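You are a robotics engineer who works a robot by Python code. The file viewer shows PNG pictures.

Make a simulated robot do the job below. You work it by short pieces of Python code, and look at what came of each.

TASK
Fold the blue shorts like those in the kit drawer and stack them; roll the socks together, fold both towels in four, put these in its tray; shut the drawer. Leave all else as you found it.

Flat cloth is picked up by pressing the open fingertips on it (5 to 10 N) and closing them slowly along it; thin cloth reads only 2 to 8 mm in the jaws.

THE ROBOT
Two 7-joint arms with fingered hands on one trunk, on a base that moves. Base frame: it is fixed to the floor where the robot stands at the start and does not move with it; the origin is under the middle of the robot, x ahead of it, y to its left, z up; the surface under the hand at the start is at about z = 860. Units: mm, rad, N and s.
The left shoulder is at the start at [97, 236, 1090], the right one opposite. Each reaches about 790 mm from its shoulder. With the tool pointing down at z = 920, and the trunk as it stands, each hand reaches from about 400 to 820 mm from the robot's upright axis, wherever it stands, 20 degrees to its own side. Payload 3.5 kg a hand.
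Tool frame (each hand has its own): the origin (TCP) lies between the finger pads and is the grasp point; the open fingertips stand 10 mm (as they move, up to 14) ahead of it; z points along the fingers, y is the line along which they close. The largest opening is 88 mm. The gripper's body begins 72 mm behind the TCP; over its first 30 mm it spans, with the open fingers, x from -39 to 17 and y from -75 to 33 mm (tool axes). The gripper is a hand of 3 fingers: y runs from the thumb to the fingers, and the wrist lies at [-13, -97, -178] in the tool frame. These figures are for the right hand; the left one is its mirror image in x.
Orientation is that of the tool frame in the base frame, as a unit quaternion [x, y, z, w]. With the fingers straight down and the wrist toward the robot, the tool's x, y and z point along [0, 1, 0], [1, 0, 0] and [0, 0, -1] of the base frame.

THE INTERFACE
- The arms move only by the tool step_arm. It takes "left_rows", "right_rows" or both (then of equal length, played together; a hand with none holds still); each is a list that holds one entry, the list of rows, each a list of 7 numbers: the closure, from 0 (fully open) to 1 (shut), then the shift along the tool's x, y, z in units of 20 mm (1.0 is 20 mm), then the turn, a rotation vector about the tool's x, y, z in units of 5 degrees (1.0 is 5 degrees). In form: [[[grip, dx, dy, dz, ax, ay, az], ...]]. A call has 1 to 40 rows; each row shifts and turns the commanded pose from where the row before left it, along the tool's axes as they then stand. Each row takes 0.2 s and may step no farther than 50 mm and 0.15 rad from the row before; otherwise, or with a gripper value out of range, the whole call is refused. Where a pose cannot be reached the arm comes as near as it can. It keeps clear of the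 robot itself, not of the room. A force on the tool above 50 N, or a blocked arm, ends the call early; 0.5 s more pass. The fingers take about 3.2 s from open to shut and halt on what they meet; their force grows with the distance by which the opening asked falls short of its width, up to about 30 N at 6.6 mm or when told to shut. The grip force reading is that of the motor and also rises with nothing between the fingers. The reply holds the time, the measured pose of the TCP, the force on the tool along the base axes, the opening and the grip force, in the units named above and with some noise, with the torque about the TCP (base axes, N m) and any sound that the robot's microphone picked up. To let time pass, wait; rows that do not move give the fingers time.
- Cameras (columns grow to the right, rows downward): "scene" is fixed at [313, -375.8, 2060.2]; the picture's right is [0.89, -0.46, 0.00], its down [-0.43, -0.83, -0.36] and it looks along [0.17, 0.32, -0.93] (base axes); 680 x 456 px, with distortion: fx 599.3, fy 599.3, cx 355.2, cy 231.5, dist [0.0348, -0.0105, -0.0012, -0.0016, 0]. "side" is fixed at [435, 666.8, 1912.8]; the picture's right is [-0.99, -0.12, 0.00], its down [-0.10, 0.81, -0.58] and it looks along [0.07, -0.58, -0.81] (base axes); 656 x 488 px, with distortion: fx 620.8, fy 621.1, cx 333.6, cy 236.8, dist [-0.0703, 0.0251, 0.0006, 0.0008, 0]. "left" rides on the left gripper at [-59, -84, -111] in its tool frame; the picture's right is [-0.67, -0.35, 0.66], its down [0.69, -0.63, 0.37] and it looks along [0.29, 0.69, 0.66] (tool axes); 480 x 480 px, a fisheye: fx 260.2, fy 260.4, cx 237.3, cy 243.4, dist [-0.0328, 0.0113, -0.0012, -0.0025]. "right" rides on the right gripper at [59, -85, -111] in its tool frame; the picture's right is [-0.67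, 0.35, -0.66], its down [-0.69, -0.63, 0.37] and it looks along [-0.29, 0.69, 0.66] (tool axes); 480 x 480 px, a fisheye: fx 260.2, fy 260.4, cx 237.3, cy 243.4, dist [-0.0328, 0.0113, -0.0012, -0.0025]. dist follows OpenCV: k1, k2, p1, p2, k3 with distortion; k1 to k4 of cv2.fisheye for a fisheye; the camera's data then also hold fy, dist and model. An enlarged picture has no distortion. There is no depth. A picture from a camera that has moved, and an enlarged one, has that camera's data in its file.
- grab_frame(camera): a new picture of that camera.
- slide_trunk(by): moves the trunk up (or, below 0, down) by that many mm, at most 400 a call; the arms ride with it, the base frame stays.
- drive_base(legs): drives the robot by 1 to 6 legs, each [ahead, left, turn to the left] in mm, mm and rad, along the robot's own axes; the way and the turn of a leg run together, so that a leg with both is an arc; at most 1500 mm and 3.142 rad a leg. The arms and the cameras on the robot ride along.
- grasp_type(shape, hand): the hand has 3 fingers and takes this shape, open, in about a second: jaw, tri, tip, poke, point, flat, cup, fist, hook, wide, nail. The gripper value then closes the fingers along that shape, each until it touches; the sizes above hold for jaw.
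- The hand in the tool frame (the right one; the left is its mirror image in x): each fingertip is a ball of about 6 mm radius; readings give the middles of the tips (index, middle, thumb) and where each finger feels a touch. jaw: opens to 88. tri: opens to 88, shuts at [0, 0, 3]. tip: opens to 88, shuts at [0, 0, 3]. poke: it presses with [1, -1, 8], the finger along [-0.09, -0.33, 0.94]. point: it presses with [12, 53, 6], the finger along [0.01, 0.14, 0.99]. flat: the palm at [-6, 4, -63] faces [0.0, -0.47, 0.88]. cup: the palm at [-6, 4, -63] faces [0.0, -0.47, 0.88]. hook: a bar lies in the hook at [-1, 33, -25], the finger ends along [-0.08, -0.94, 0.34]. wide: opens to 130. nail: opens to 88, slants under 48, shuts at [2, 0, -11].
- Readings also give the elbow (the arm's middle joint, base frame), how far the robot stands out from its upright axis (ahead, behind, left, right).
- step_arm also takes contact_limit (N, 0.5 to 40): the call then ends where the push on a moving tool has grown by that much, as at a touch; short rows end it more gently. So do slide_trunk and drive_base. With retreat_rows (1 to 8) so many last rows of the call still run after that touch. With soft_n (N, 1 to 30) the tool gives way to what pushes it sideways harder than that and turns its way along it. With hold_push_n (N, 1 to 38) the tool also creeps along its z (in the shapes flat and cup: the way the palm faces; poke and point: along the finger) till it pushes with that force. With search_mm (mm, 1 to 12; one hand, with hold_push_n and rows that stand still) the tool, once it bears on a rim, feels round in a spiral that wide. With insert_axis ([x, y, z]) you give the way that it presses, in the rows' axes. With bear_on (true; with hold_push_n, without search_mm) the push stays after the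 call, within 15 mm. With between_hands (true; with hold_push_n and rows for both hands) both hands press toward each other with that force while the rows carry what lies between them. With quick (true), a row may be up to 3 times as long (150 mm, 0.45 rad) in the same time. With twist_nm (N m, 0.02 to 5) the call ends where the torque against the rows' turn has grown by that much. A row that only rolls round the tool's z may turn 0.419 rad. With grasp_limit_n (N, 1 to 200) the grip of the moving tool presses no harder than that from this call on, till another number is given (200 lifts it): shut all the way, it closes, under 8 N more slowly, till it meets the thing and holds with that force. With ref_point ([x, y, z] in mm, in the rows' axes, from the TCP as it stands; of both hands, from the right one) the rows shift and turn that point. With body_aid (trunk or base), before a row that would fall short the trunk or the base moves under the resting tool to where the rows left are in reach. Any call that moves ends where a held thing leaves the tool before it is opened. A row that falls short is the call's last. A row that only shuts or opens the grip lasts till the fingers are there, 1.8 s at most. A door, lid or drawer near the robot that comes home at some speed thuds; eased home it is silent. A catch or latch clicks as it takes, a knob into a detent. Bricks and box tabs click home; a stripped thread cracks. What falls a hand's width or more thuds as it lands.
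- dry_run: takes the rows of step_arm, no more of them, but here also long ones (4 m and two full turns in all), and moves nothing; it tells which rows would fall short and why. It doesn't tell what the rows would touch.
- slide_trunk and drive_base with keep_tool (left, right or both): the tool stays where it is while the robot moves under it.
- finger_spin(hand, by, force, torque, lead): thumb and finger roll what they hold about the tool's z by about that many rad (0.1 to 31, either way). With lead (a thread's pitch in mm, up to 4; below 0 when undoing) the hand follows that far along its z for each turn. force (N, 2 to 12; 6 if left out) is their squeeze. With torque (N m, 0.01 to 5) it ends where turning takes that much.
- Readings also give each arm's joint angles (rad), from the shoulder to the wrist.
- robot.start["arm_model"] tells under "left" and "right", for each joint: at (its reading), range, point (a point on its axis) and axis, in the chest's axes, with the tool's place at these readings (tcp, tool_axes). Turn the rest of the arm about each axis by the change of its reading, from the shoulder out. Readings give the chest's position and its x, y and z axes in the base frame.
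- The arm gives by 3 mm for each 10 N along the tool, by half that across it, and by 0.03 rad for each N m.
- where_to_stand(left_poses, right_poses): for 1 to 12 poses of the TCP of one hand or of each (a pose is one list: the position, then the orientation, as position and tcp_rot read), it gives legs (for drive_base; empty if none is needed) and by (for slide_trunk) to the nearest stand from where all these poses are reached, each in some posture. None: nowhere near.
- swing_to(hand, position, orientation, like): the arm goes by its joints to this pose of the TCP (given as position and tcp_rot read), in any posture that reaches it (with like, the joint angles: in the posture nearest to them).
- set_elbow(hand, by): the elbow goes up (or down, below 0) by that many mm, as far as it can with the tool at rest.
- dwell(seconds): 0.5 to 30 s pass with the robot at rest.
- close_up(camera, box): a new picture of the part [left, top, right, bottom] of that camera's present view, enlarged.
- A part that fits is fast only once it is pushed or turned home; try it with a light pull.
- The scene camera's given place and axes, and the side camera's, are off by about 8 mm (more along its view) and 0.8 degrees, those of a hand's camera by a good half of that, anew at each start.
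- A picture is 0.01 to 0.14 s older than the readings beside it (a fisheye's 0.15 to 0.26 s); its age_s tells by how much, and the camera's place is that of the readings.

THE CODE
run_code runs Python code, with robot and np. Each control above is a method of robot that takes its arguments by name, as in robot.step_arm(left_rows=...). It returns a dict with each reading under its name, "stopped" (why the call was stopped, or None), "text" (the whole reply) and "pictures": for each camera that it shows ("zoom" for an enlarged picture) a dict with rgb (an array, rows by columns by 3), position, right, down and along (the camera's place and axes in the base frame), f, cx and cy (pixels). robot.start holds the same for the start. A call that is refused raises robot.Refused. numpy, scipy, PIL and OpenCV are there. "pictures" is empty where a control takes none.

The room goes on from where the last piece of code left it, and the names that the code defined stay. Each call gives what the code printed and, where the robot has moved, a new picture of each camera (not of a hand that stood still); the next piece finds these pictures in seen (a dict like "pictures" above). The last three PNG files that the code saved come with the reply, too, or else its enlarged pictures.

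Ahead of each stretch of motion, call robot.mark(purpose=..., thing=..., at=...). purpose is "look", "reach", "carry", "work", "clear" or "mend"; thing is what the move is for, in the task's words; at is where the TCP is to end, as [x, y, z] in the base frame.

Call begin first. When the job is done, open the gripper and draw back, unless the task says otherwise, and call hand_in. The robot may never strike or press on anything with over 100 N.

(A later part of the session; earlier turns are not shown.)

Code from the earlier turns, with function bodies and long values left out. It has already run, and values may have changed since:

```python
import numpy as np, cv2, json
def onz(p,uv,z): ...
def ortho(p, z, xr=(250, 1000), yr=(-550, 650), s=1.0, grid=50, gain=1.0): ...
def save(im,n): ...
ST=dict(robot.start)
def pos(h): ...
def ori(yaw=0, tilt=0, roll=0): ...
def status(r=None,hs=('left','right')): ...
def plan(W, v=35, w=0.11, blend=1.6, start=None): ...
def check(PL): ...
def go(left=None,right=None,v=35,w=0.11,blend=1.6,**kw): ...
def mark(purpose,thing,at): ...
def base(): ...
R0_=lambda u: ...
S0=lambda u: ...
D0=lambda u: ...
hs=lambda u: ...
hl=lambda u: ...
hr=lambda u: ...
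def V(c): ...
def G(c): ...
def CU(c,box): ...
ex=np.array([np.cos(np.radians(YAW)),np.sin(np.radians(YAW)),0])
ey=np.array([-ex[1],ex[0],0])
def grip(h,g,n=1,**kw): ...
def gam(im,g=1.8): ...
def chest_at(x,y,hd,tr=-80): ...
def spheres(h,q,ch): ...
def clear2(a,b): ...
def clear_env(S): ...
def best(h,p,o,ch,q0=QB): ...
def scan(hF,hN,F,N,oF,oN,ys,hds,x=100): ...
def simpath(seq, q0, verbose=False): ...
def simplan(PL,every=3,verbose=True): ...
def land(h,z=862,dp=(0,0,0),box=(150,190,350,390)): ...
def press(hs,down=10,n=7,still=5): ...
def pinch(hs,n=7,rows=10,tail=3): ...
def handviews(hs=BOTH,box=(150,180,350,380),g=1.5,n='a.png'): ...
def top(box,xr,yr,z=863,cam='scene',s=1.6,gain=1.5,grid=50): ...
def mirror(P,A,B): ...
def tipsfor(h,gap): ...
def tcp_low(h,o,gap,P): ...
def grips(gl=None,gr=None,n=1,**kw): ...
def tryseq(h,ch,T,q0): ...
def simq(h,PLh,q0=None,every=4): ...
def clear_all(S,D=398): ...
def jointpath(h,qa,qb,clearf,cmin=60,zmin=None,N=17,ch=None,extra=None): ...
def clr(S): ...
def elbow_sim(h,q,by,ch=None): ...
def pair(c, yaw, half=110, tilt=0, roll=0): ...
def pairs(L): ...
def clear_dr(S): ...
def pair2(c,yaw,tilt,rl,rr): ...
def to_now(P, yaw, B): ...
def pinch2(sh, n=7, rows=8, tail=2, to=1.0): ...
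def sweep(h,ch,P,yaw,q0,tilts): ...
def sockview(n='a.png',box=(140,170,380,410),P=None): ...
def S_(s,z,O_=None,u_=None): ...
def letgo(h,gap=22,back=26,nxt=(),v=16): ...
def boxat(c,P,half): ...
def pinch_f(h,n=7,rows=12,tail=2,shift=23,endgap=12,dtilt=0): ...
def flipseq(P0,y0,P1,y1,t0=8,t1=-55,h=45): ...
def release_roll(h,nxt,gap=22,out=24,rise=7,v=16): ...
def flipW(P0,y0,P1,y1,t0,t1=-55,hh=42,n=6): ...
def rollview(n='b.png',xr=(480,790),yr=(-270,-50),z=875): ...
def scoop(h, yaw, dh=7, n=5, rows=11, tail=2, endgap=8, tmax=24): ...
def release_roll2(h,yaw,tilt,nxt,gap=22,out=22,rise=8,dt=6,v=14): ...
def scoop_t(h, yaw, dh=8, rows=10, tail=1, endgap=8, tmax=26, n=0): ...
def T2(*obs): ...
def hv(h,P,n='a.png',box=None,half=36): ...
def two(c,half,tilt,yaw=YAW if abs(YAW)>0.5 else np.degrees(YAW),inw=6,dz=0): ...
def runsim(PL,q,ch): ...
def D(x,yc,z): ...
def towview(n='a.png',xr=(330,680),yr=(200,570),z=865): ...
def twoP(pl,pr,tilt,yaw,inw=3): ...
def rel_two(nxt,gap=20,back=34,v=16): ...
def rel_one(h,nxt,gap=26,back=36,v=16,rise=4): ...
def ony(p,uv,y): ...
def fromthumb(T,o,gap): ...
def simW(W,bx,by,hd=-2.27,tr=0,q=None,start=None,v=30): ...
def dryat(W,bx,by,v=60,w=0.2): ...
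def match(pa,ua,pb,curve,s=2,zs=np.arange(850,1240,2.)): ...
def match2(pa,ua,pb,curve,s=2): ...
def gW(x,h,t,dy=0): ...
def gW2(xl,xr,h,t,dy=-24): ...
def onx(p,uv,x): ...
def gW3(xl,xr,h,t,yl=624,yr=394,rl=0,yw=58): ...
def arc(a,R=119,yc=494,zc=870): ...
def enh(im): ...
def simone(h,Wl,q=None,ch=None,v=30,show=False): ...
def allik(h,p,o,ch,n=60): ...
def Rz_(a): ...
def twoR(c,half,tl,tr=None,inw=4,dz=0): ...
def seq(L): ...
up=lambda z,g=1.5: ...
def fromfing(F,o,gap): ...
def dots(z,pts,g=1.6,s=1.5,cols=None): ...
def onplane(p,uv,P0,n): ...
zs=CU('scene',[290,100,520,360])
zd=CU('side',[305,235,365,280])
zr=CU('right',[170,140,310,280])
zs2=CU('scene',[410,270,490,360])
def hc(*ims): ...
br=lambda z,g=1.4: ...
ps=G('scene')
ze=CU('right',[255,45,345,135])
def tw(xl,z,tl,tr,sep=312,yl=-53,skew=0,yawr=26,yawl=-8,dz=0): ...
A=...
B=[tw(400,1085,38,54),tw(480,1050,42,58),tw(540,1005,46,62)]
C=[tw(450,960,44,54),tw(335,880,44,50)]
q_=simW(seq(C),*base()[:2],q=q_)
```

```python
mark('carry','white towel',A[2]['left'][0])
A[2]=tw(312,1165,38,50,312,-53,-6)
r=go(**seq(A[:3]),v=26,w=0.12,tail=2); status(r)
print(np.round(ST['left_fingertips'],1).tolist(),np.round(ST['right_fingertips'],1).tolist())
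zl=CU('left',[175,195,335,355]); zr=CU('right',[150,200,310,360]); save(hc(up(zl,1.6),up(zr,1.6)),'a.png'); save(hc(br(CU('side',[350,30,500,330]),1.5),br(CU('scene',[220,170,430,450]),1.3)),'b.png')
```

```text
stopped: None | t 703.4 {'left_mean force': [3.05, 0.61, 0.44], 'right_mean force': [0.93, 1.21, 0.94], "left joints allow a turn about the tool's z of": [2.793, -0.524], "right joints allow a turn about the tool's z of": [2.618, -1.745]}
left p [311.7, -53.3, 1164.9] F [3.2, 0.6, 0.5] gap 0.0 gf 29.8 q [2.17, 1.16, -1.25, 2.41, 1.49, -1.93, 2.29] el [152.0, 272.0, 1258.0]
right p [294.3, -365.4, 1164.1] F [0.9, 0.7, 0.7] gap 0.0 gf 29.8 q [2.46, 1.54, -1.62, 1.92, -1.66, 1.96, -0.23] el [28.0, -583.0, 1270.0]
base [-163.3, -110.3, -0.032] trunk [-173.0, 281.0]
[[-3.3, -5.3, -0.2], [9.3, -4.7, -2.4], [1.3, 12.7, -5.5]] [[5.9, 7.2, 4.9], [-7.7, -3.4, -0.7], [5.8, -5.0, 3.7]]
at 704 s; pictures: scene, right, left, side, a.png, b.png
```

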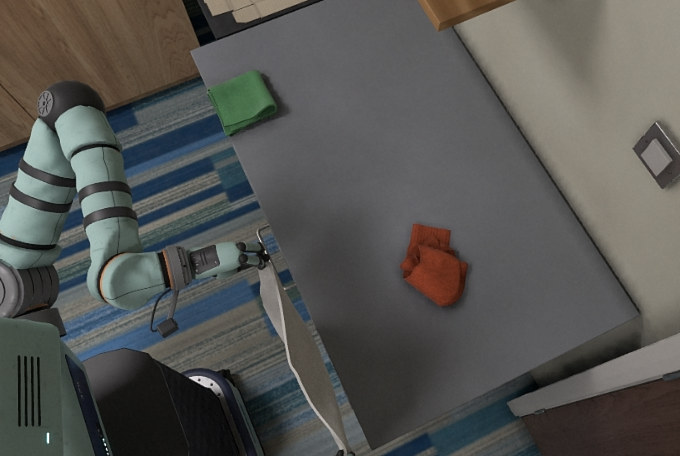

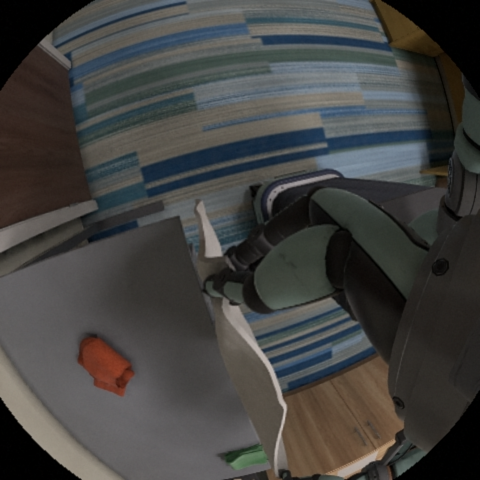

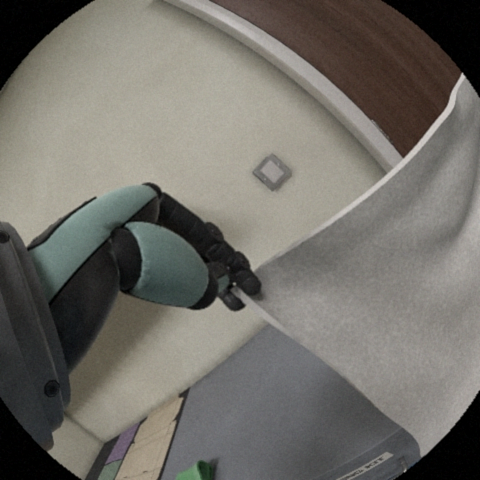

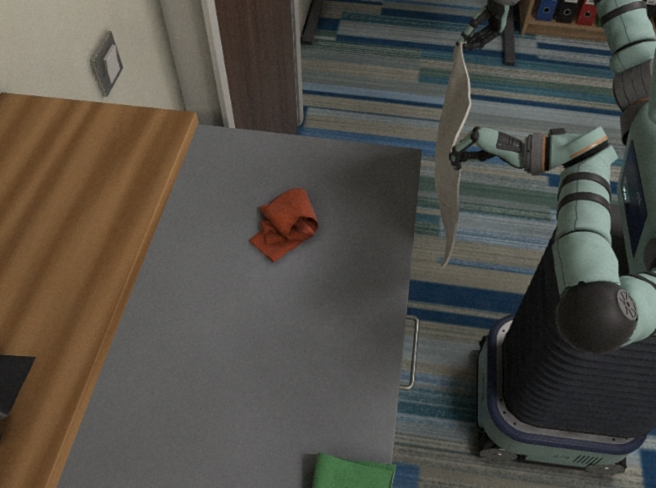

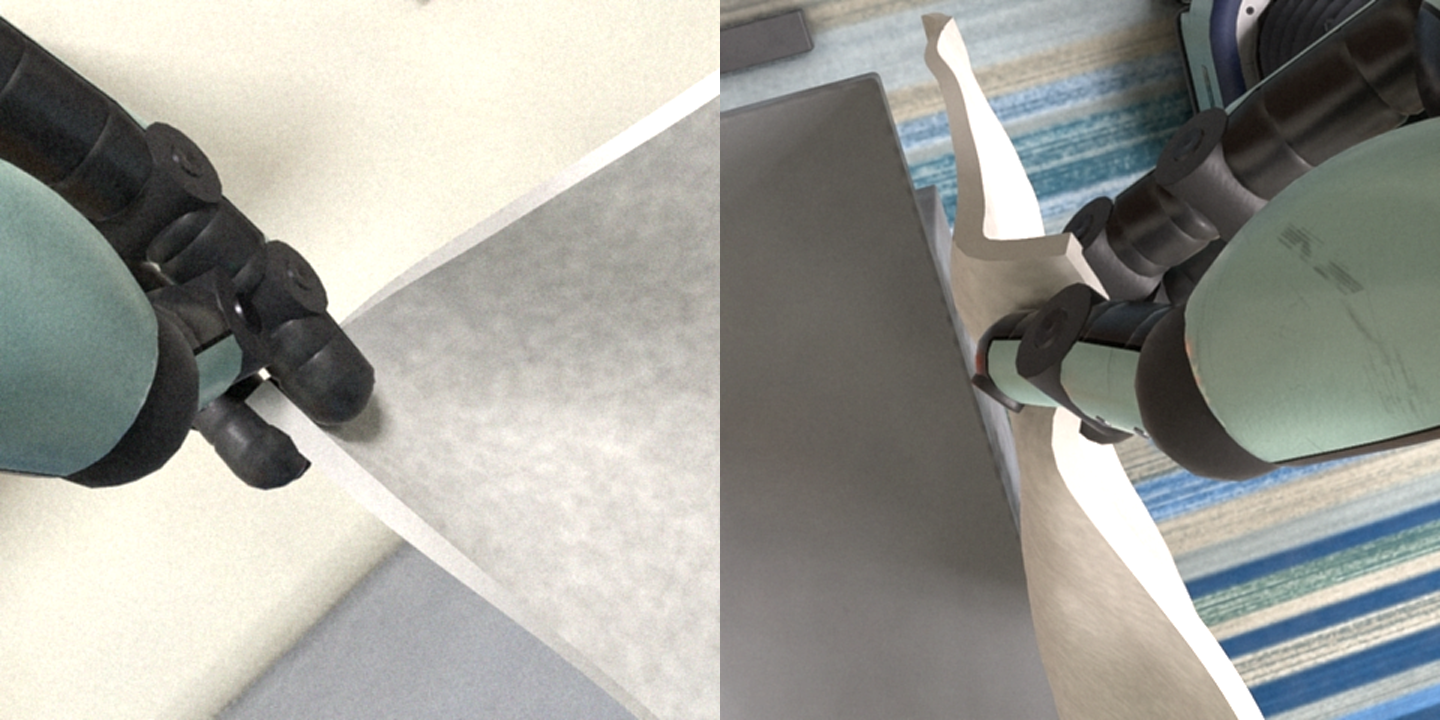

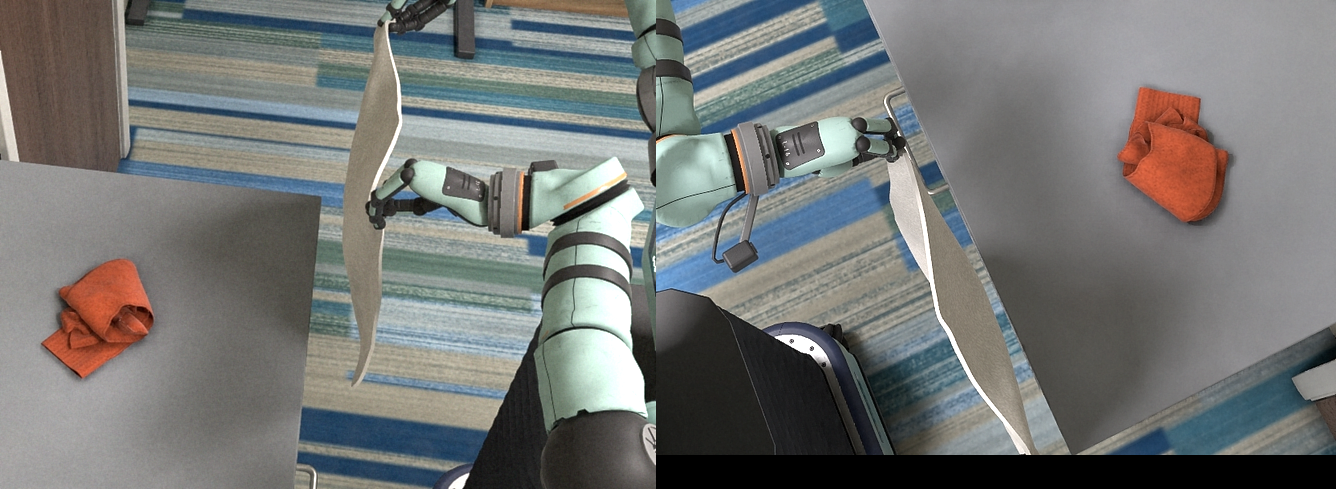

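```python
print('BR',onz(zr,np.array((218,16))/1.5,864).round(1),'desk corner',onz(zr,np.array((157,73))/1.5,860).round(1))
B=[tw(325,1108,36,48,312,-53,-6),tw(400,1085,38,54,312,-53,-3),tw(475,1050,42,58,312,-53,0),tw(525,1010,46,60,312,-53,0)]
mark('work','white towel',B[-1]['left'][0])
r=go(**seq(B),v=20,w=0.1,tail=2); status(r)
print(np.round(ST['left_fingertips'],1).tolist(),np.round(ST['right_fingertips'],1).tolist())
save(hc(br(CU('side',[300,80,480,300]),1.5),br(CU('scene',[250,220,460,456]),1.3)),'b.png')
```

```text
BR [ 306.9 -387.5  864. ] desk corner [ 338.5 -372.   860. ]
stopped: None | t 708.0 {'left_mean force': [1.58, -2.19, 0.7], 'right_mean force': [-0.26, 1.74, 0.24], "left joints allow a turn about the tool's z of": [5.76, -1.92], "right joints allow a turn about the tool's z of": [6.283, -1.396]}
left p [524.8, -61.6, 1010.1] F [1.9, -2.6, 0.7] gap 0.0 gf 30.4 q [1.7, 0.9, -1.48, 1.78, 0.45, -1.32, 2.12] el [217.0, 237.0, 1125.0]
right p [513.1, -372.6, 1011.9] F [0.1, 1.6, -0.1] gap 0.0 gf 30.0 q [1.95, 1.15, -1.64, 1.36, -1.62, 1.29, -0.26] el [148.0, -530.0, 1199.0]
base [-163.4, -110.3, -0.032] trunk [-173.0, 281.0]
[[-3.3, -5.3, -0.2], [9.3, -4.7, -2.4], [1.3, 12.7, -5.5]] [[5.9, 7.2, 4.9], [-7.7, -3.4, -0.7], [5.8, -5.0, 3.7]]
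at 708 s; pictures: scene, right, left, side, b.png
```

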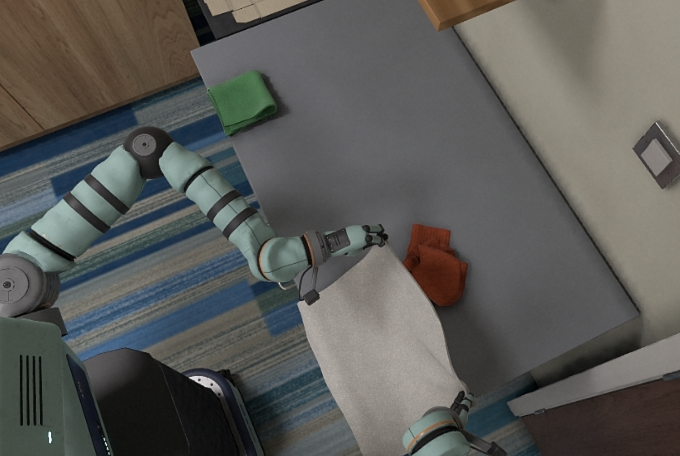

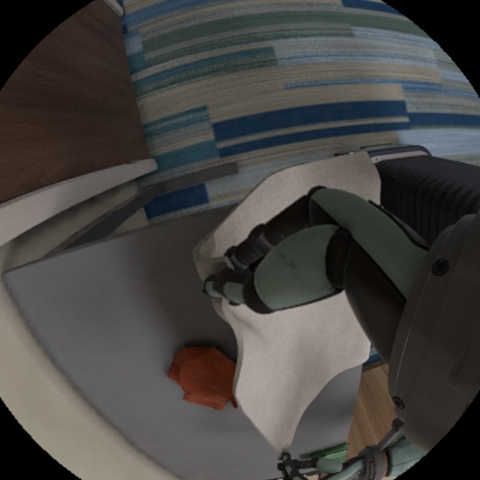

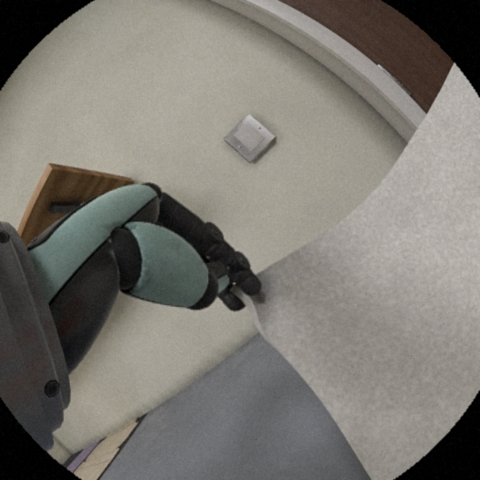

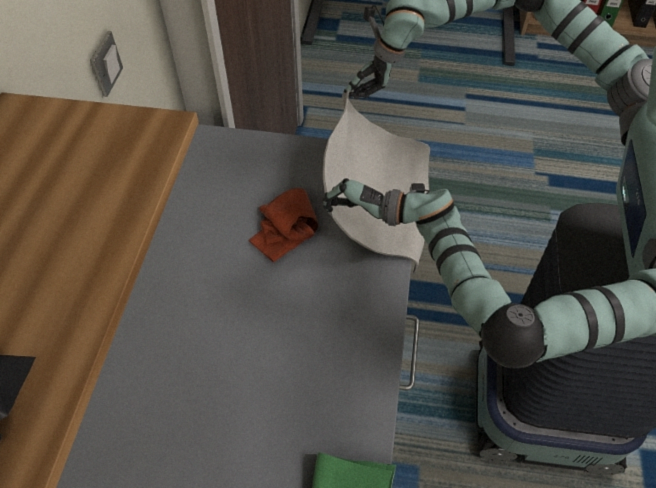

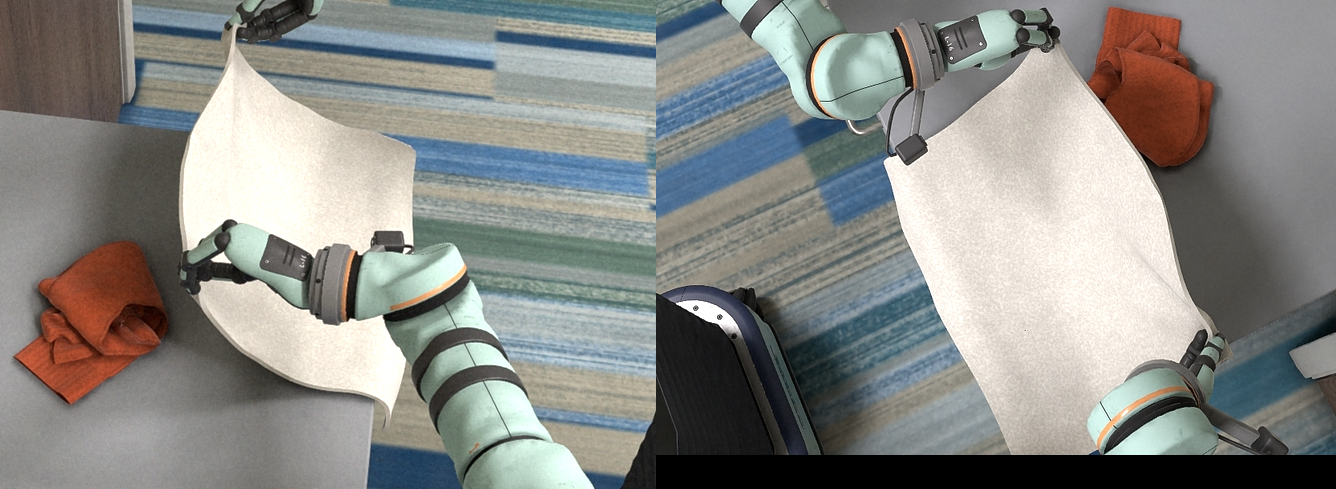

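```python
zr=CU('right',[250,120,410,280]); zd=CU('side',[370,120,450,180]); zd2=CU('side',[380,230,440,280]); zs=CU('scene',[280,280,350,330]); zr2=CU('right',[310,310,400,400])
save(hc(up(zr,1.5),up(zd,1.5)),'a.png'); save(hc(br(zd2,1.5),br(zs,1.3),br(zr2,1.5)),'b.png')
pr_=G('right'); pd=G('side'); ps=G('scene')
save(hc(*[ortho(p,863,(280,600),(-450,0),1.45,50,1.4) for p in (pr_,pd,ps)]),'c.png')
```

```text
at 709 s; pictures: a.png, b.png, c.png
```

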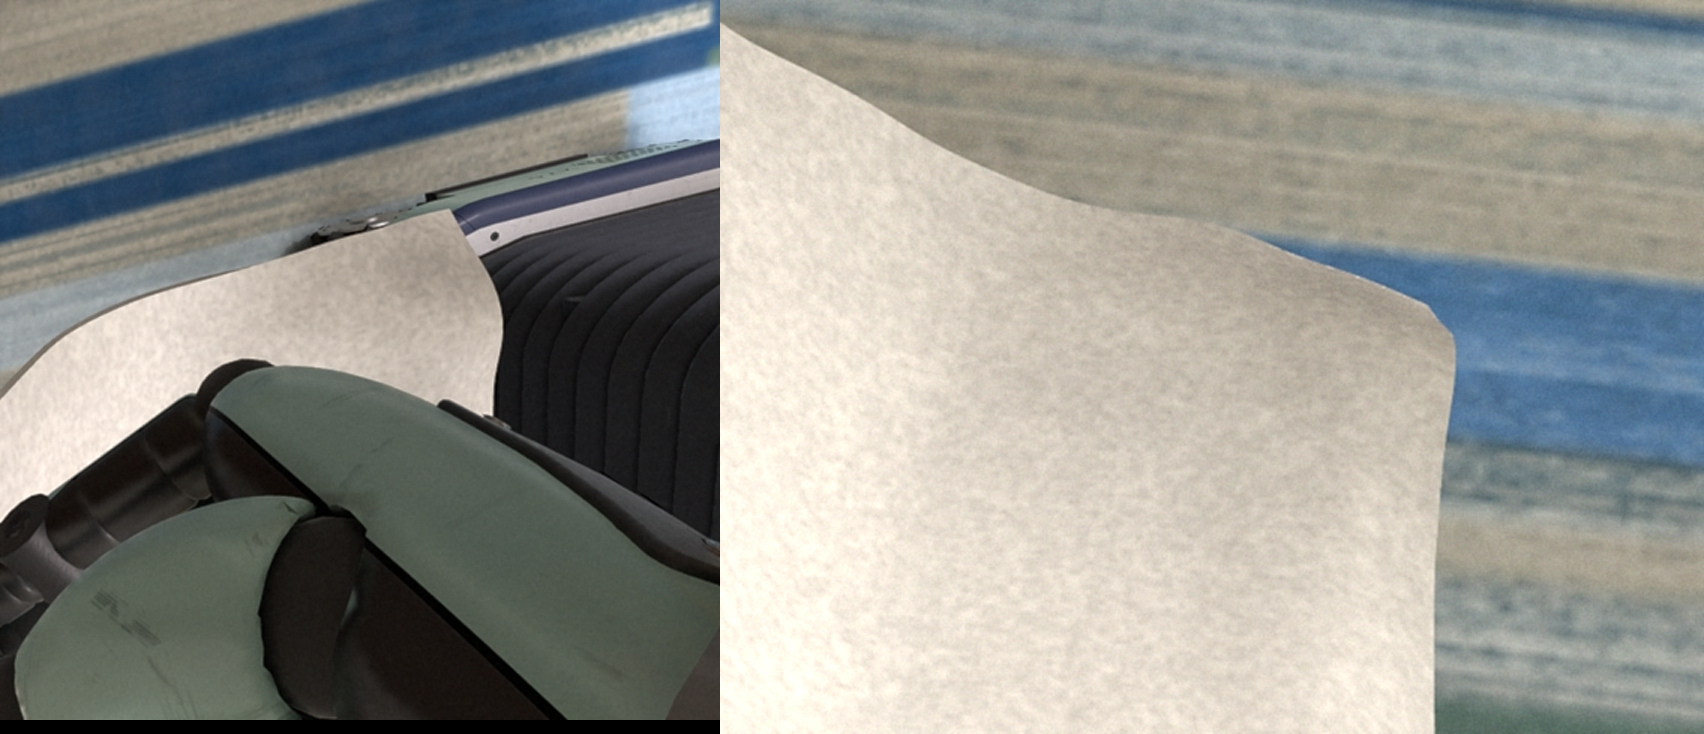

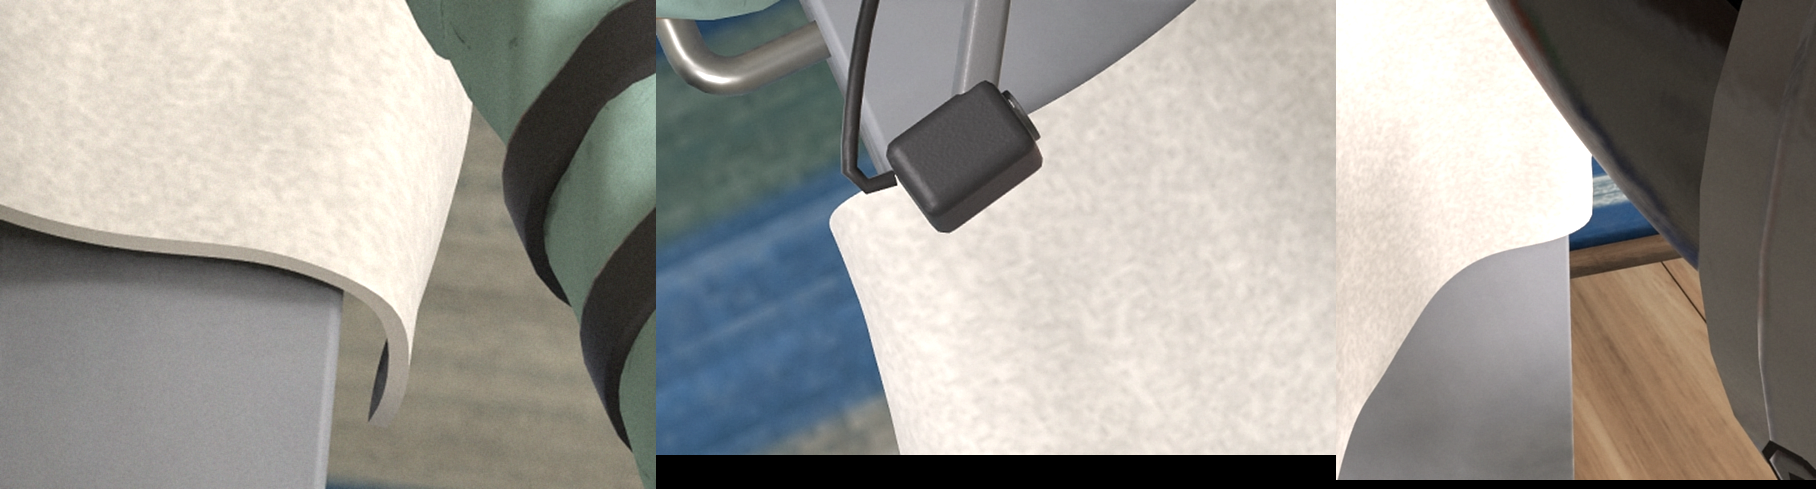

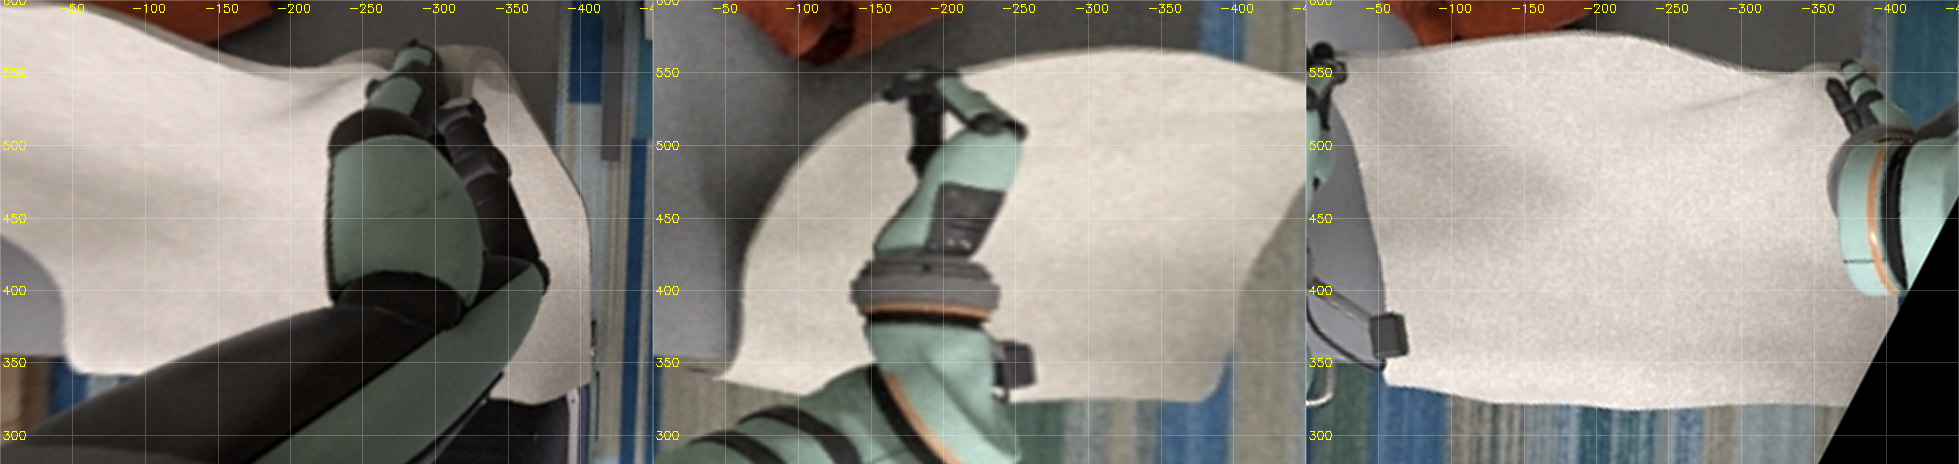

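```python
B2=[tw(550,1008,46,61,312,-50,0)]
mark('work','white towel',B2[-1]['left'][0])
r=go(**seq(B2),v=9,w=0.1,tail=2); status(r)
zr=CU('right',[250,100,410,260]); zd=CU('side',[370,120,450,180]); zd2=CU('side',[380,230,440,280])
save(hc(br(zr,1.5),br(zd,1.5),br(zd2,1.5)),'a.png')
pr_=G('right'); pd=CU('side',[300,80,480,300]); ps=CU('scene',[250,220,460,456])
save(hc(*[ortho(p,863,(280,600),(-450,0),1.45,50,1.4) for p in (pr_,pd,ps)]),'c.png')
```

```text
stopped: None | t 710.5 {'left_mean force': [0.85, -0.39, 1.54], 'right_mean force': [-0.21, 2.47, 0.56], "left joints allow a turn about the tool's z of": [4.189, -1.92], "right joints allow a turn about the tool's z of": [6.283, -1.396]}
left p [550.2, -59.0, 1007.7] F [1.0, 0.1, 1.6] gap 0.0 gf 29.8 q [1.7, 0.87, -1.48, 1.67, 0.41, -1.22, 2.08] el [221.0, 229.0, 1122.0]
right p [537.8, -370.3, 1007.1] F [-0.4, 2.4, 0.5] gap 0.0 gf 30.2 q [1.92, 1.08, -1.63, 1.23, -1.6, 1.27, -0.32] el [163.0, -515.0, 1190.0]
base [-163.3, -110.3, -0.032] trunk [-173.0, 281.0]
at 711 s; pictures: scene, right, left, side, a.png, c.png
```

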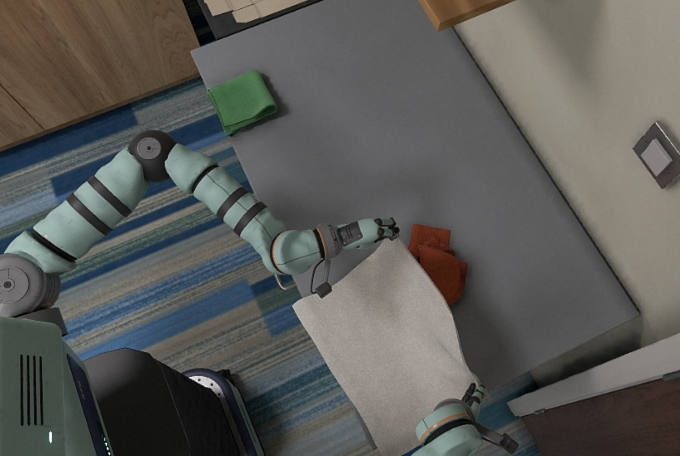

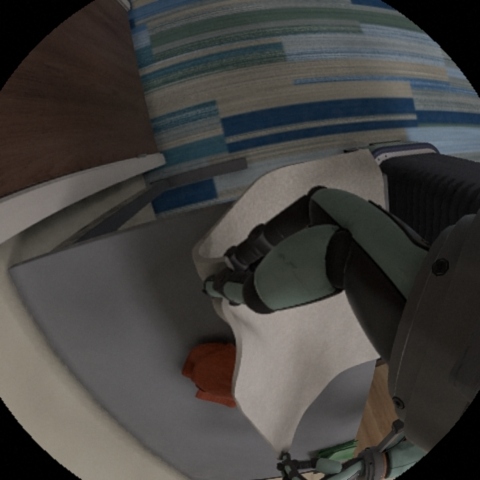

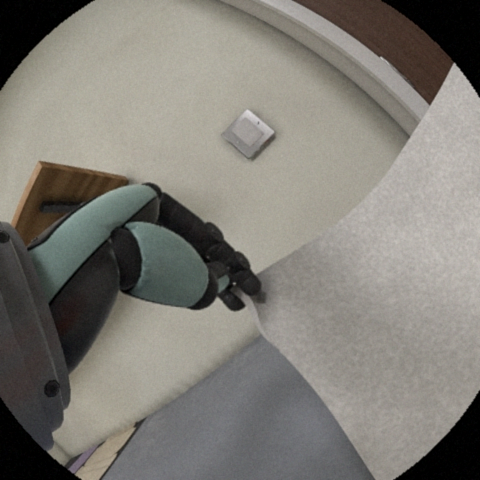

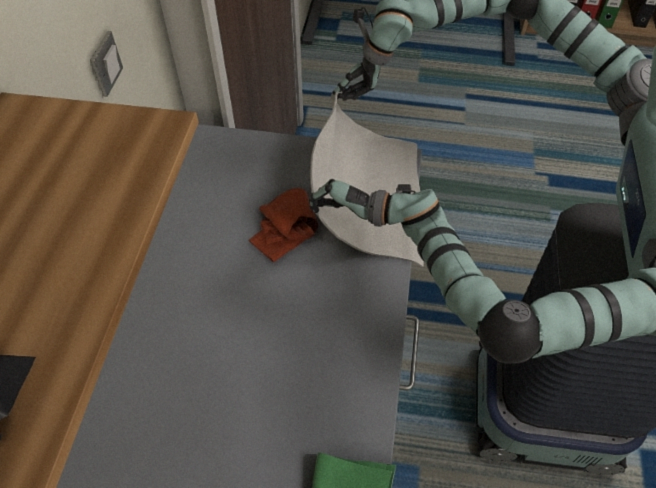

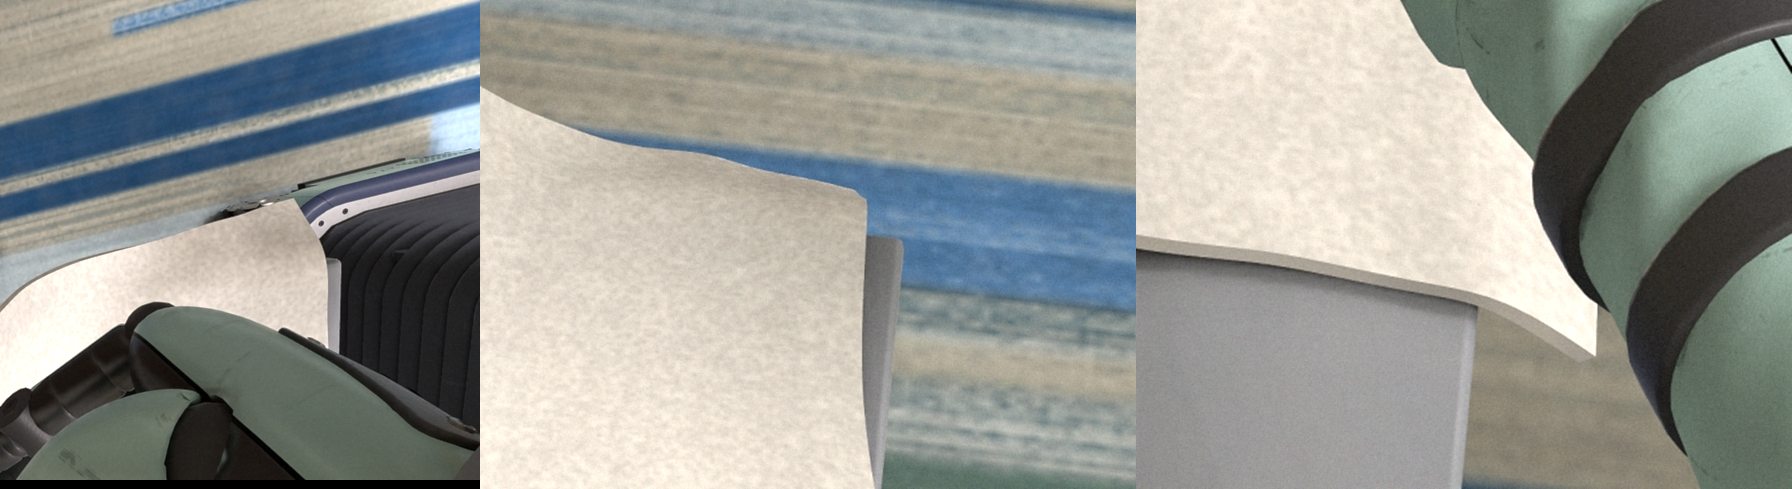

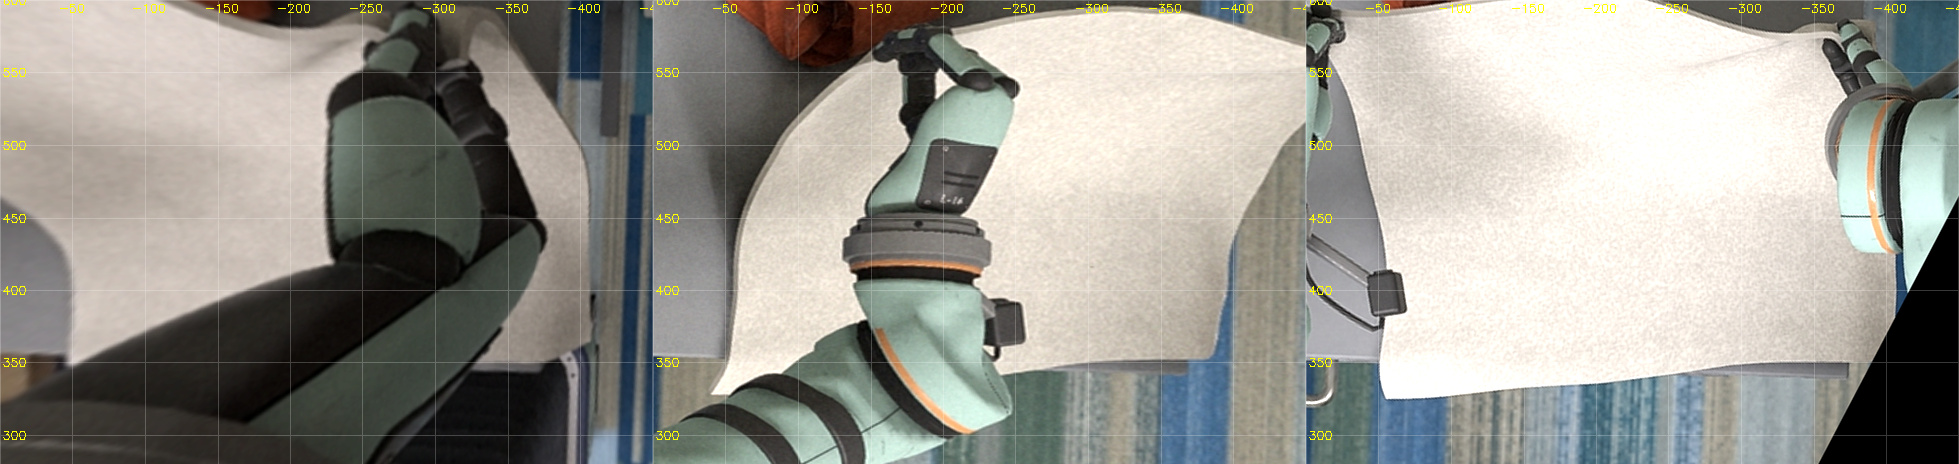

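```python
def tp(pl,pr,tl,tr,yl=-8,yr=28): return {'left':(np.array(pl,float),ori(yl,tl),1.0),'right':(np.array(pr,float),ori(yr,tr)*Rz_(-180),1.0)}
C=[tp((522,-46,1000),(528,-360,1000),46,58),tp((452,-46,964),(476,-364,964),45,54,yr=30),tp((385,-52,918),(414,-376,918),44,52,yr=32),tp((342,-57,889),(372,-384,889),44,50,yr=32)]
mark('work','white towel',C[-1]['left'][0])
r=go(**seq(C),v=18,w=0.1,tail=2); status(r)
print(np.round(ST['left_fingertips'],1).tolist(),np.round(ST['right_fingertips'],1).tolist())
def wview(n='c.png',z=868,xr=(280,600),yr=(-450,0)):
    pr_=G('right'); pd=CU('side',[300,100,460,290]); ps=CU('scene',[270,240,460,456])
    save(hc(*[ortho(p,z,xr,yr,1.45,50,1.25) for p in (pr_,pd,ps)]),n)
wview()
zl=CU('left',[150,170,390,410]); zr=CU('right',[110,170,330,390]); save(hc(up(zl,1.5),up(zr,1.5)),'a.png'); save(hc(br(CU('side',[330,110,460,285]),1.4),br(CU('scene',[270,260,440,456]),1.2)),'b.png')
```

```text
stopped: None | t 714.7 {'left_mean force': [2.96, -1.75, 1.02], 'right_mean force': [1.87, 1.73, 2.12], "left joints allow a turn about the tool's z of": [3.665, -1.571], "right joints allow a turn about the tool's z of": [2.967, -1.047]}
left p [341.5, -56.3, 889.7] F [2.9, -1.9, 1.7] gap 0.0 gf 30.5 q [1.29, 0.85, -1.51, 2.31, 0.35, -2.02, 2.42] el [191.0, 262.0, 1011.0]
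right p [371.7, -383.9, 889.5] F [2.1, 1.7, 2.1] gap 0.0 gf 29.8 q [1.83, 1.4, -1.77, 1.94, -1.8, 1.15, -0.01] el [94.0, -587.0, 1181.0]
base [-163.3, -110.3, -0.032] trunk [-173.0, 281.0]
[[-3.3, -5.3, -0.2], [9.3, -4.7, -2.4], [1.3, 12.7, -5.5]] [[5.9, 7.2, 4.9], [-7.7, -3.4, -0.7], [5.8, -5.0, 3.7]]
at 715 s; pictures: scene, right, left, side, c.png, a.png, b.png
```

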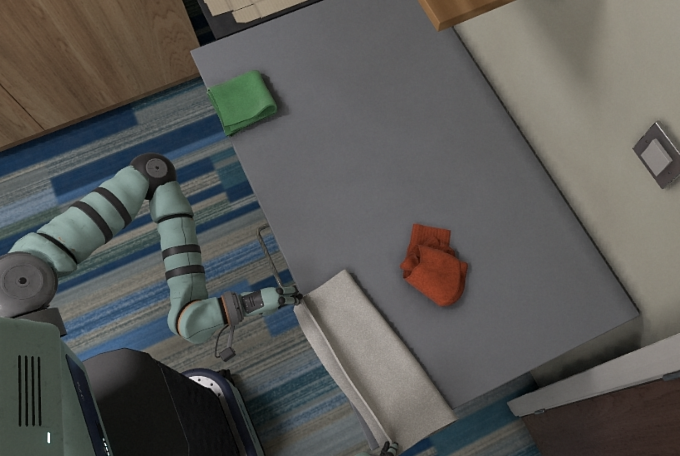

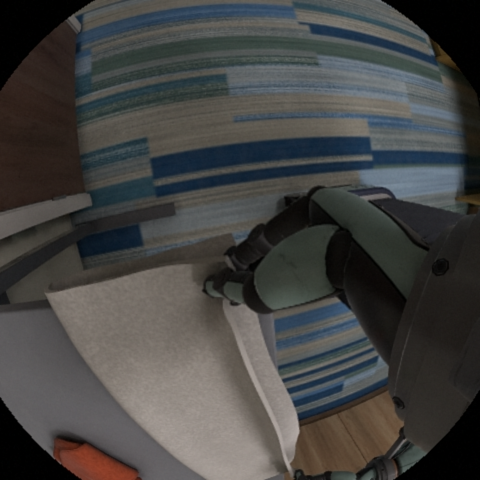

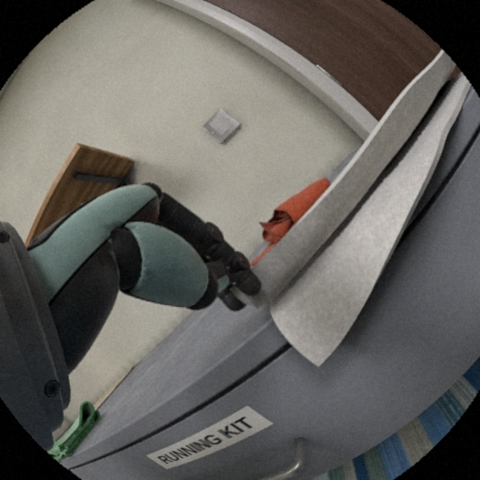

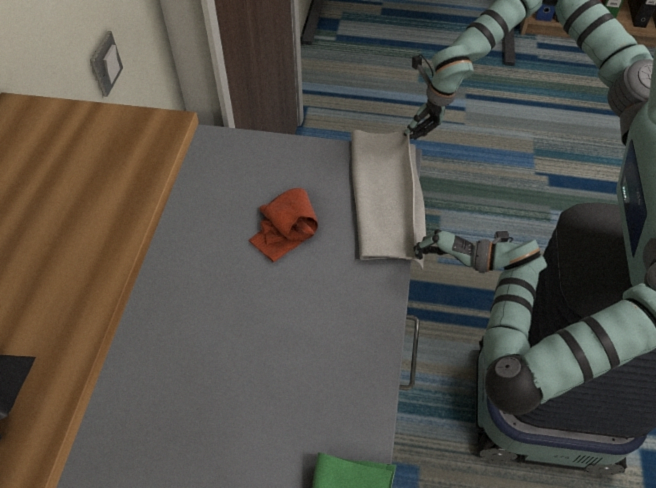

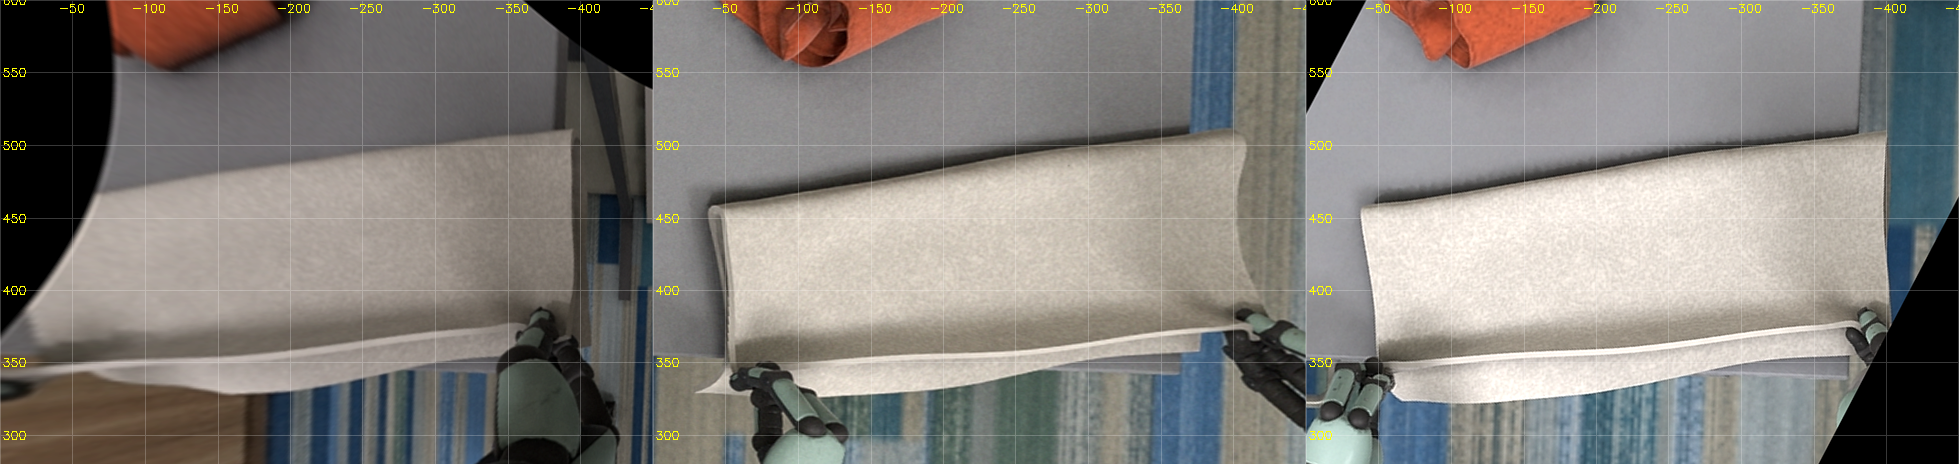

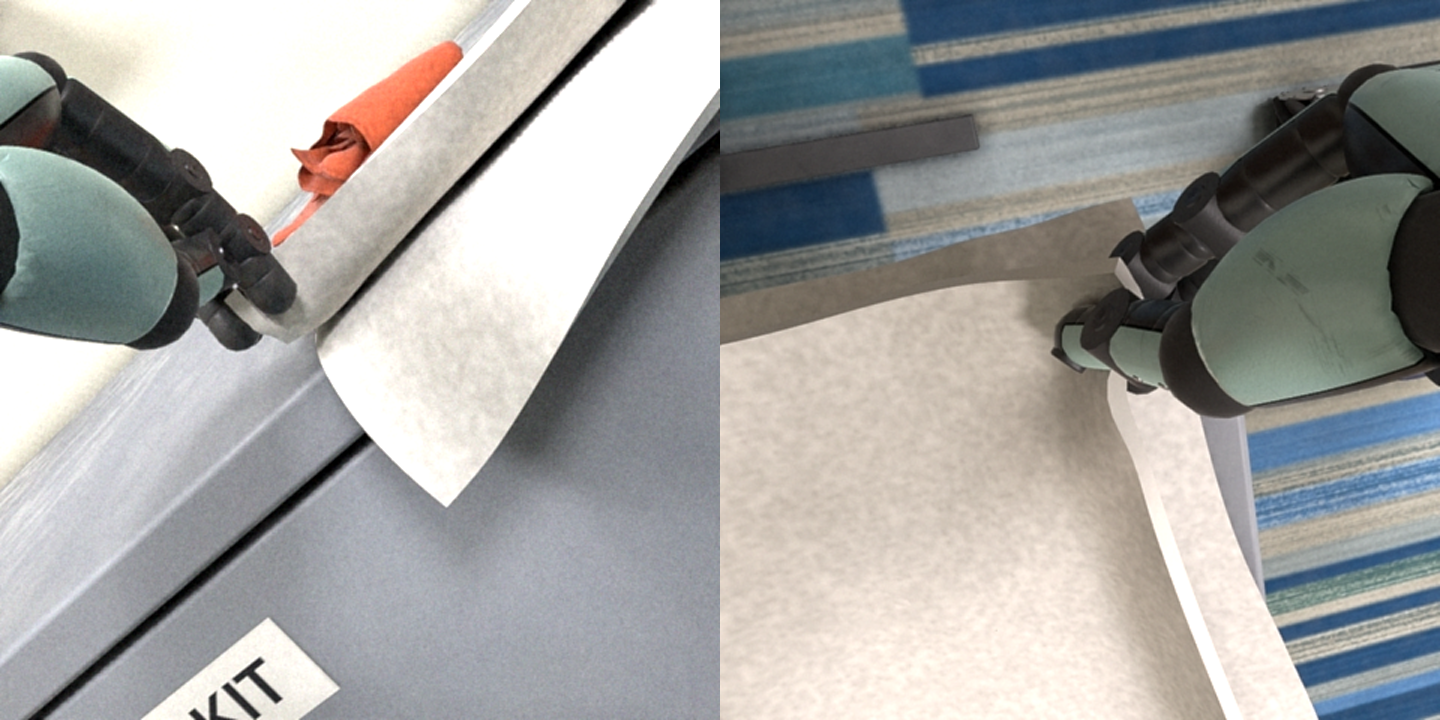

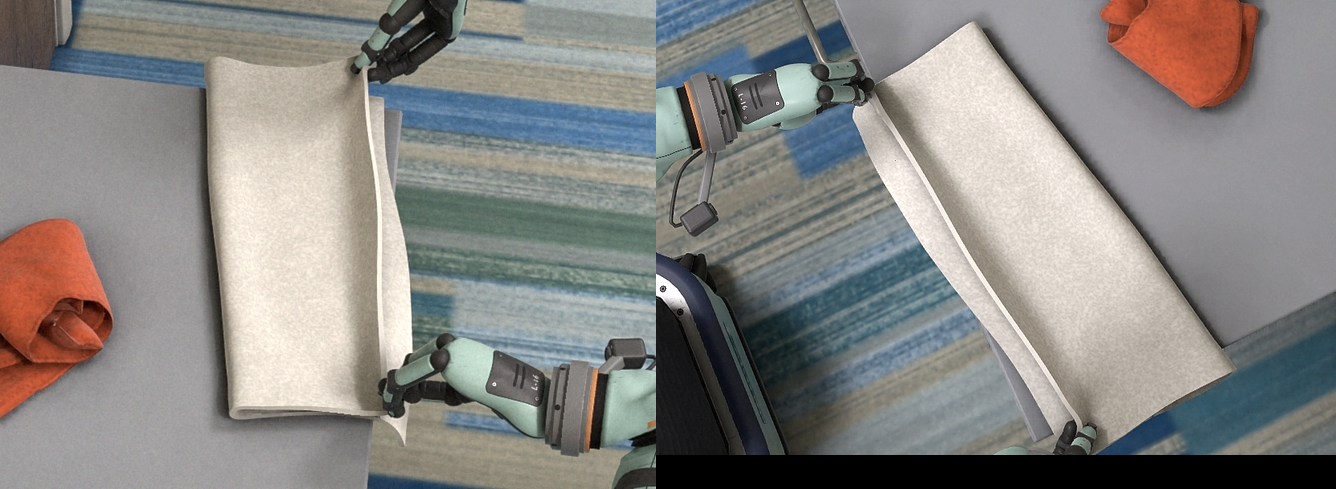

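```python
zd=CU('side',[395,230,440,280]); zs=CU('scene',[280,280,325,325]); zr2=CU('right',[195,215,275,295]); zd2=CU('side',[385,115,435,165]); zs3=CU('scene',[350,410,420,456])
save(hc(br(zd,1.4),br(zs,1.2)),'a.png'); save(hc(br(zr2,1.6),br(zd2,1.4),br(zs3,1.2)),'b.png')
zd0=CU('side',[330,110,460,285]); print('BL',T2((zl,(447,506),1.5),(zd0,(405,446),1)))
print('edge pt',onz(zl,np.array((318,338))/1.5,864).round(1))
```

```text
BL (array([325.5, -54.8, 828.8]), [0.6, 0.6])
edge pt [367.4 -51.9 864. ]
at 715 s; pictures: a.png, b.png
```

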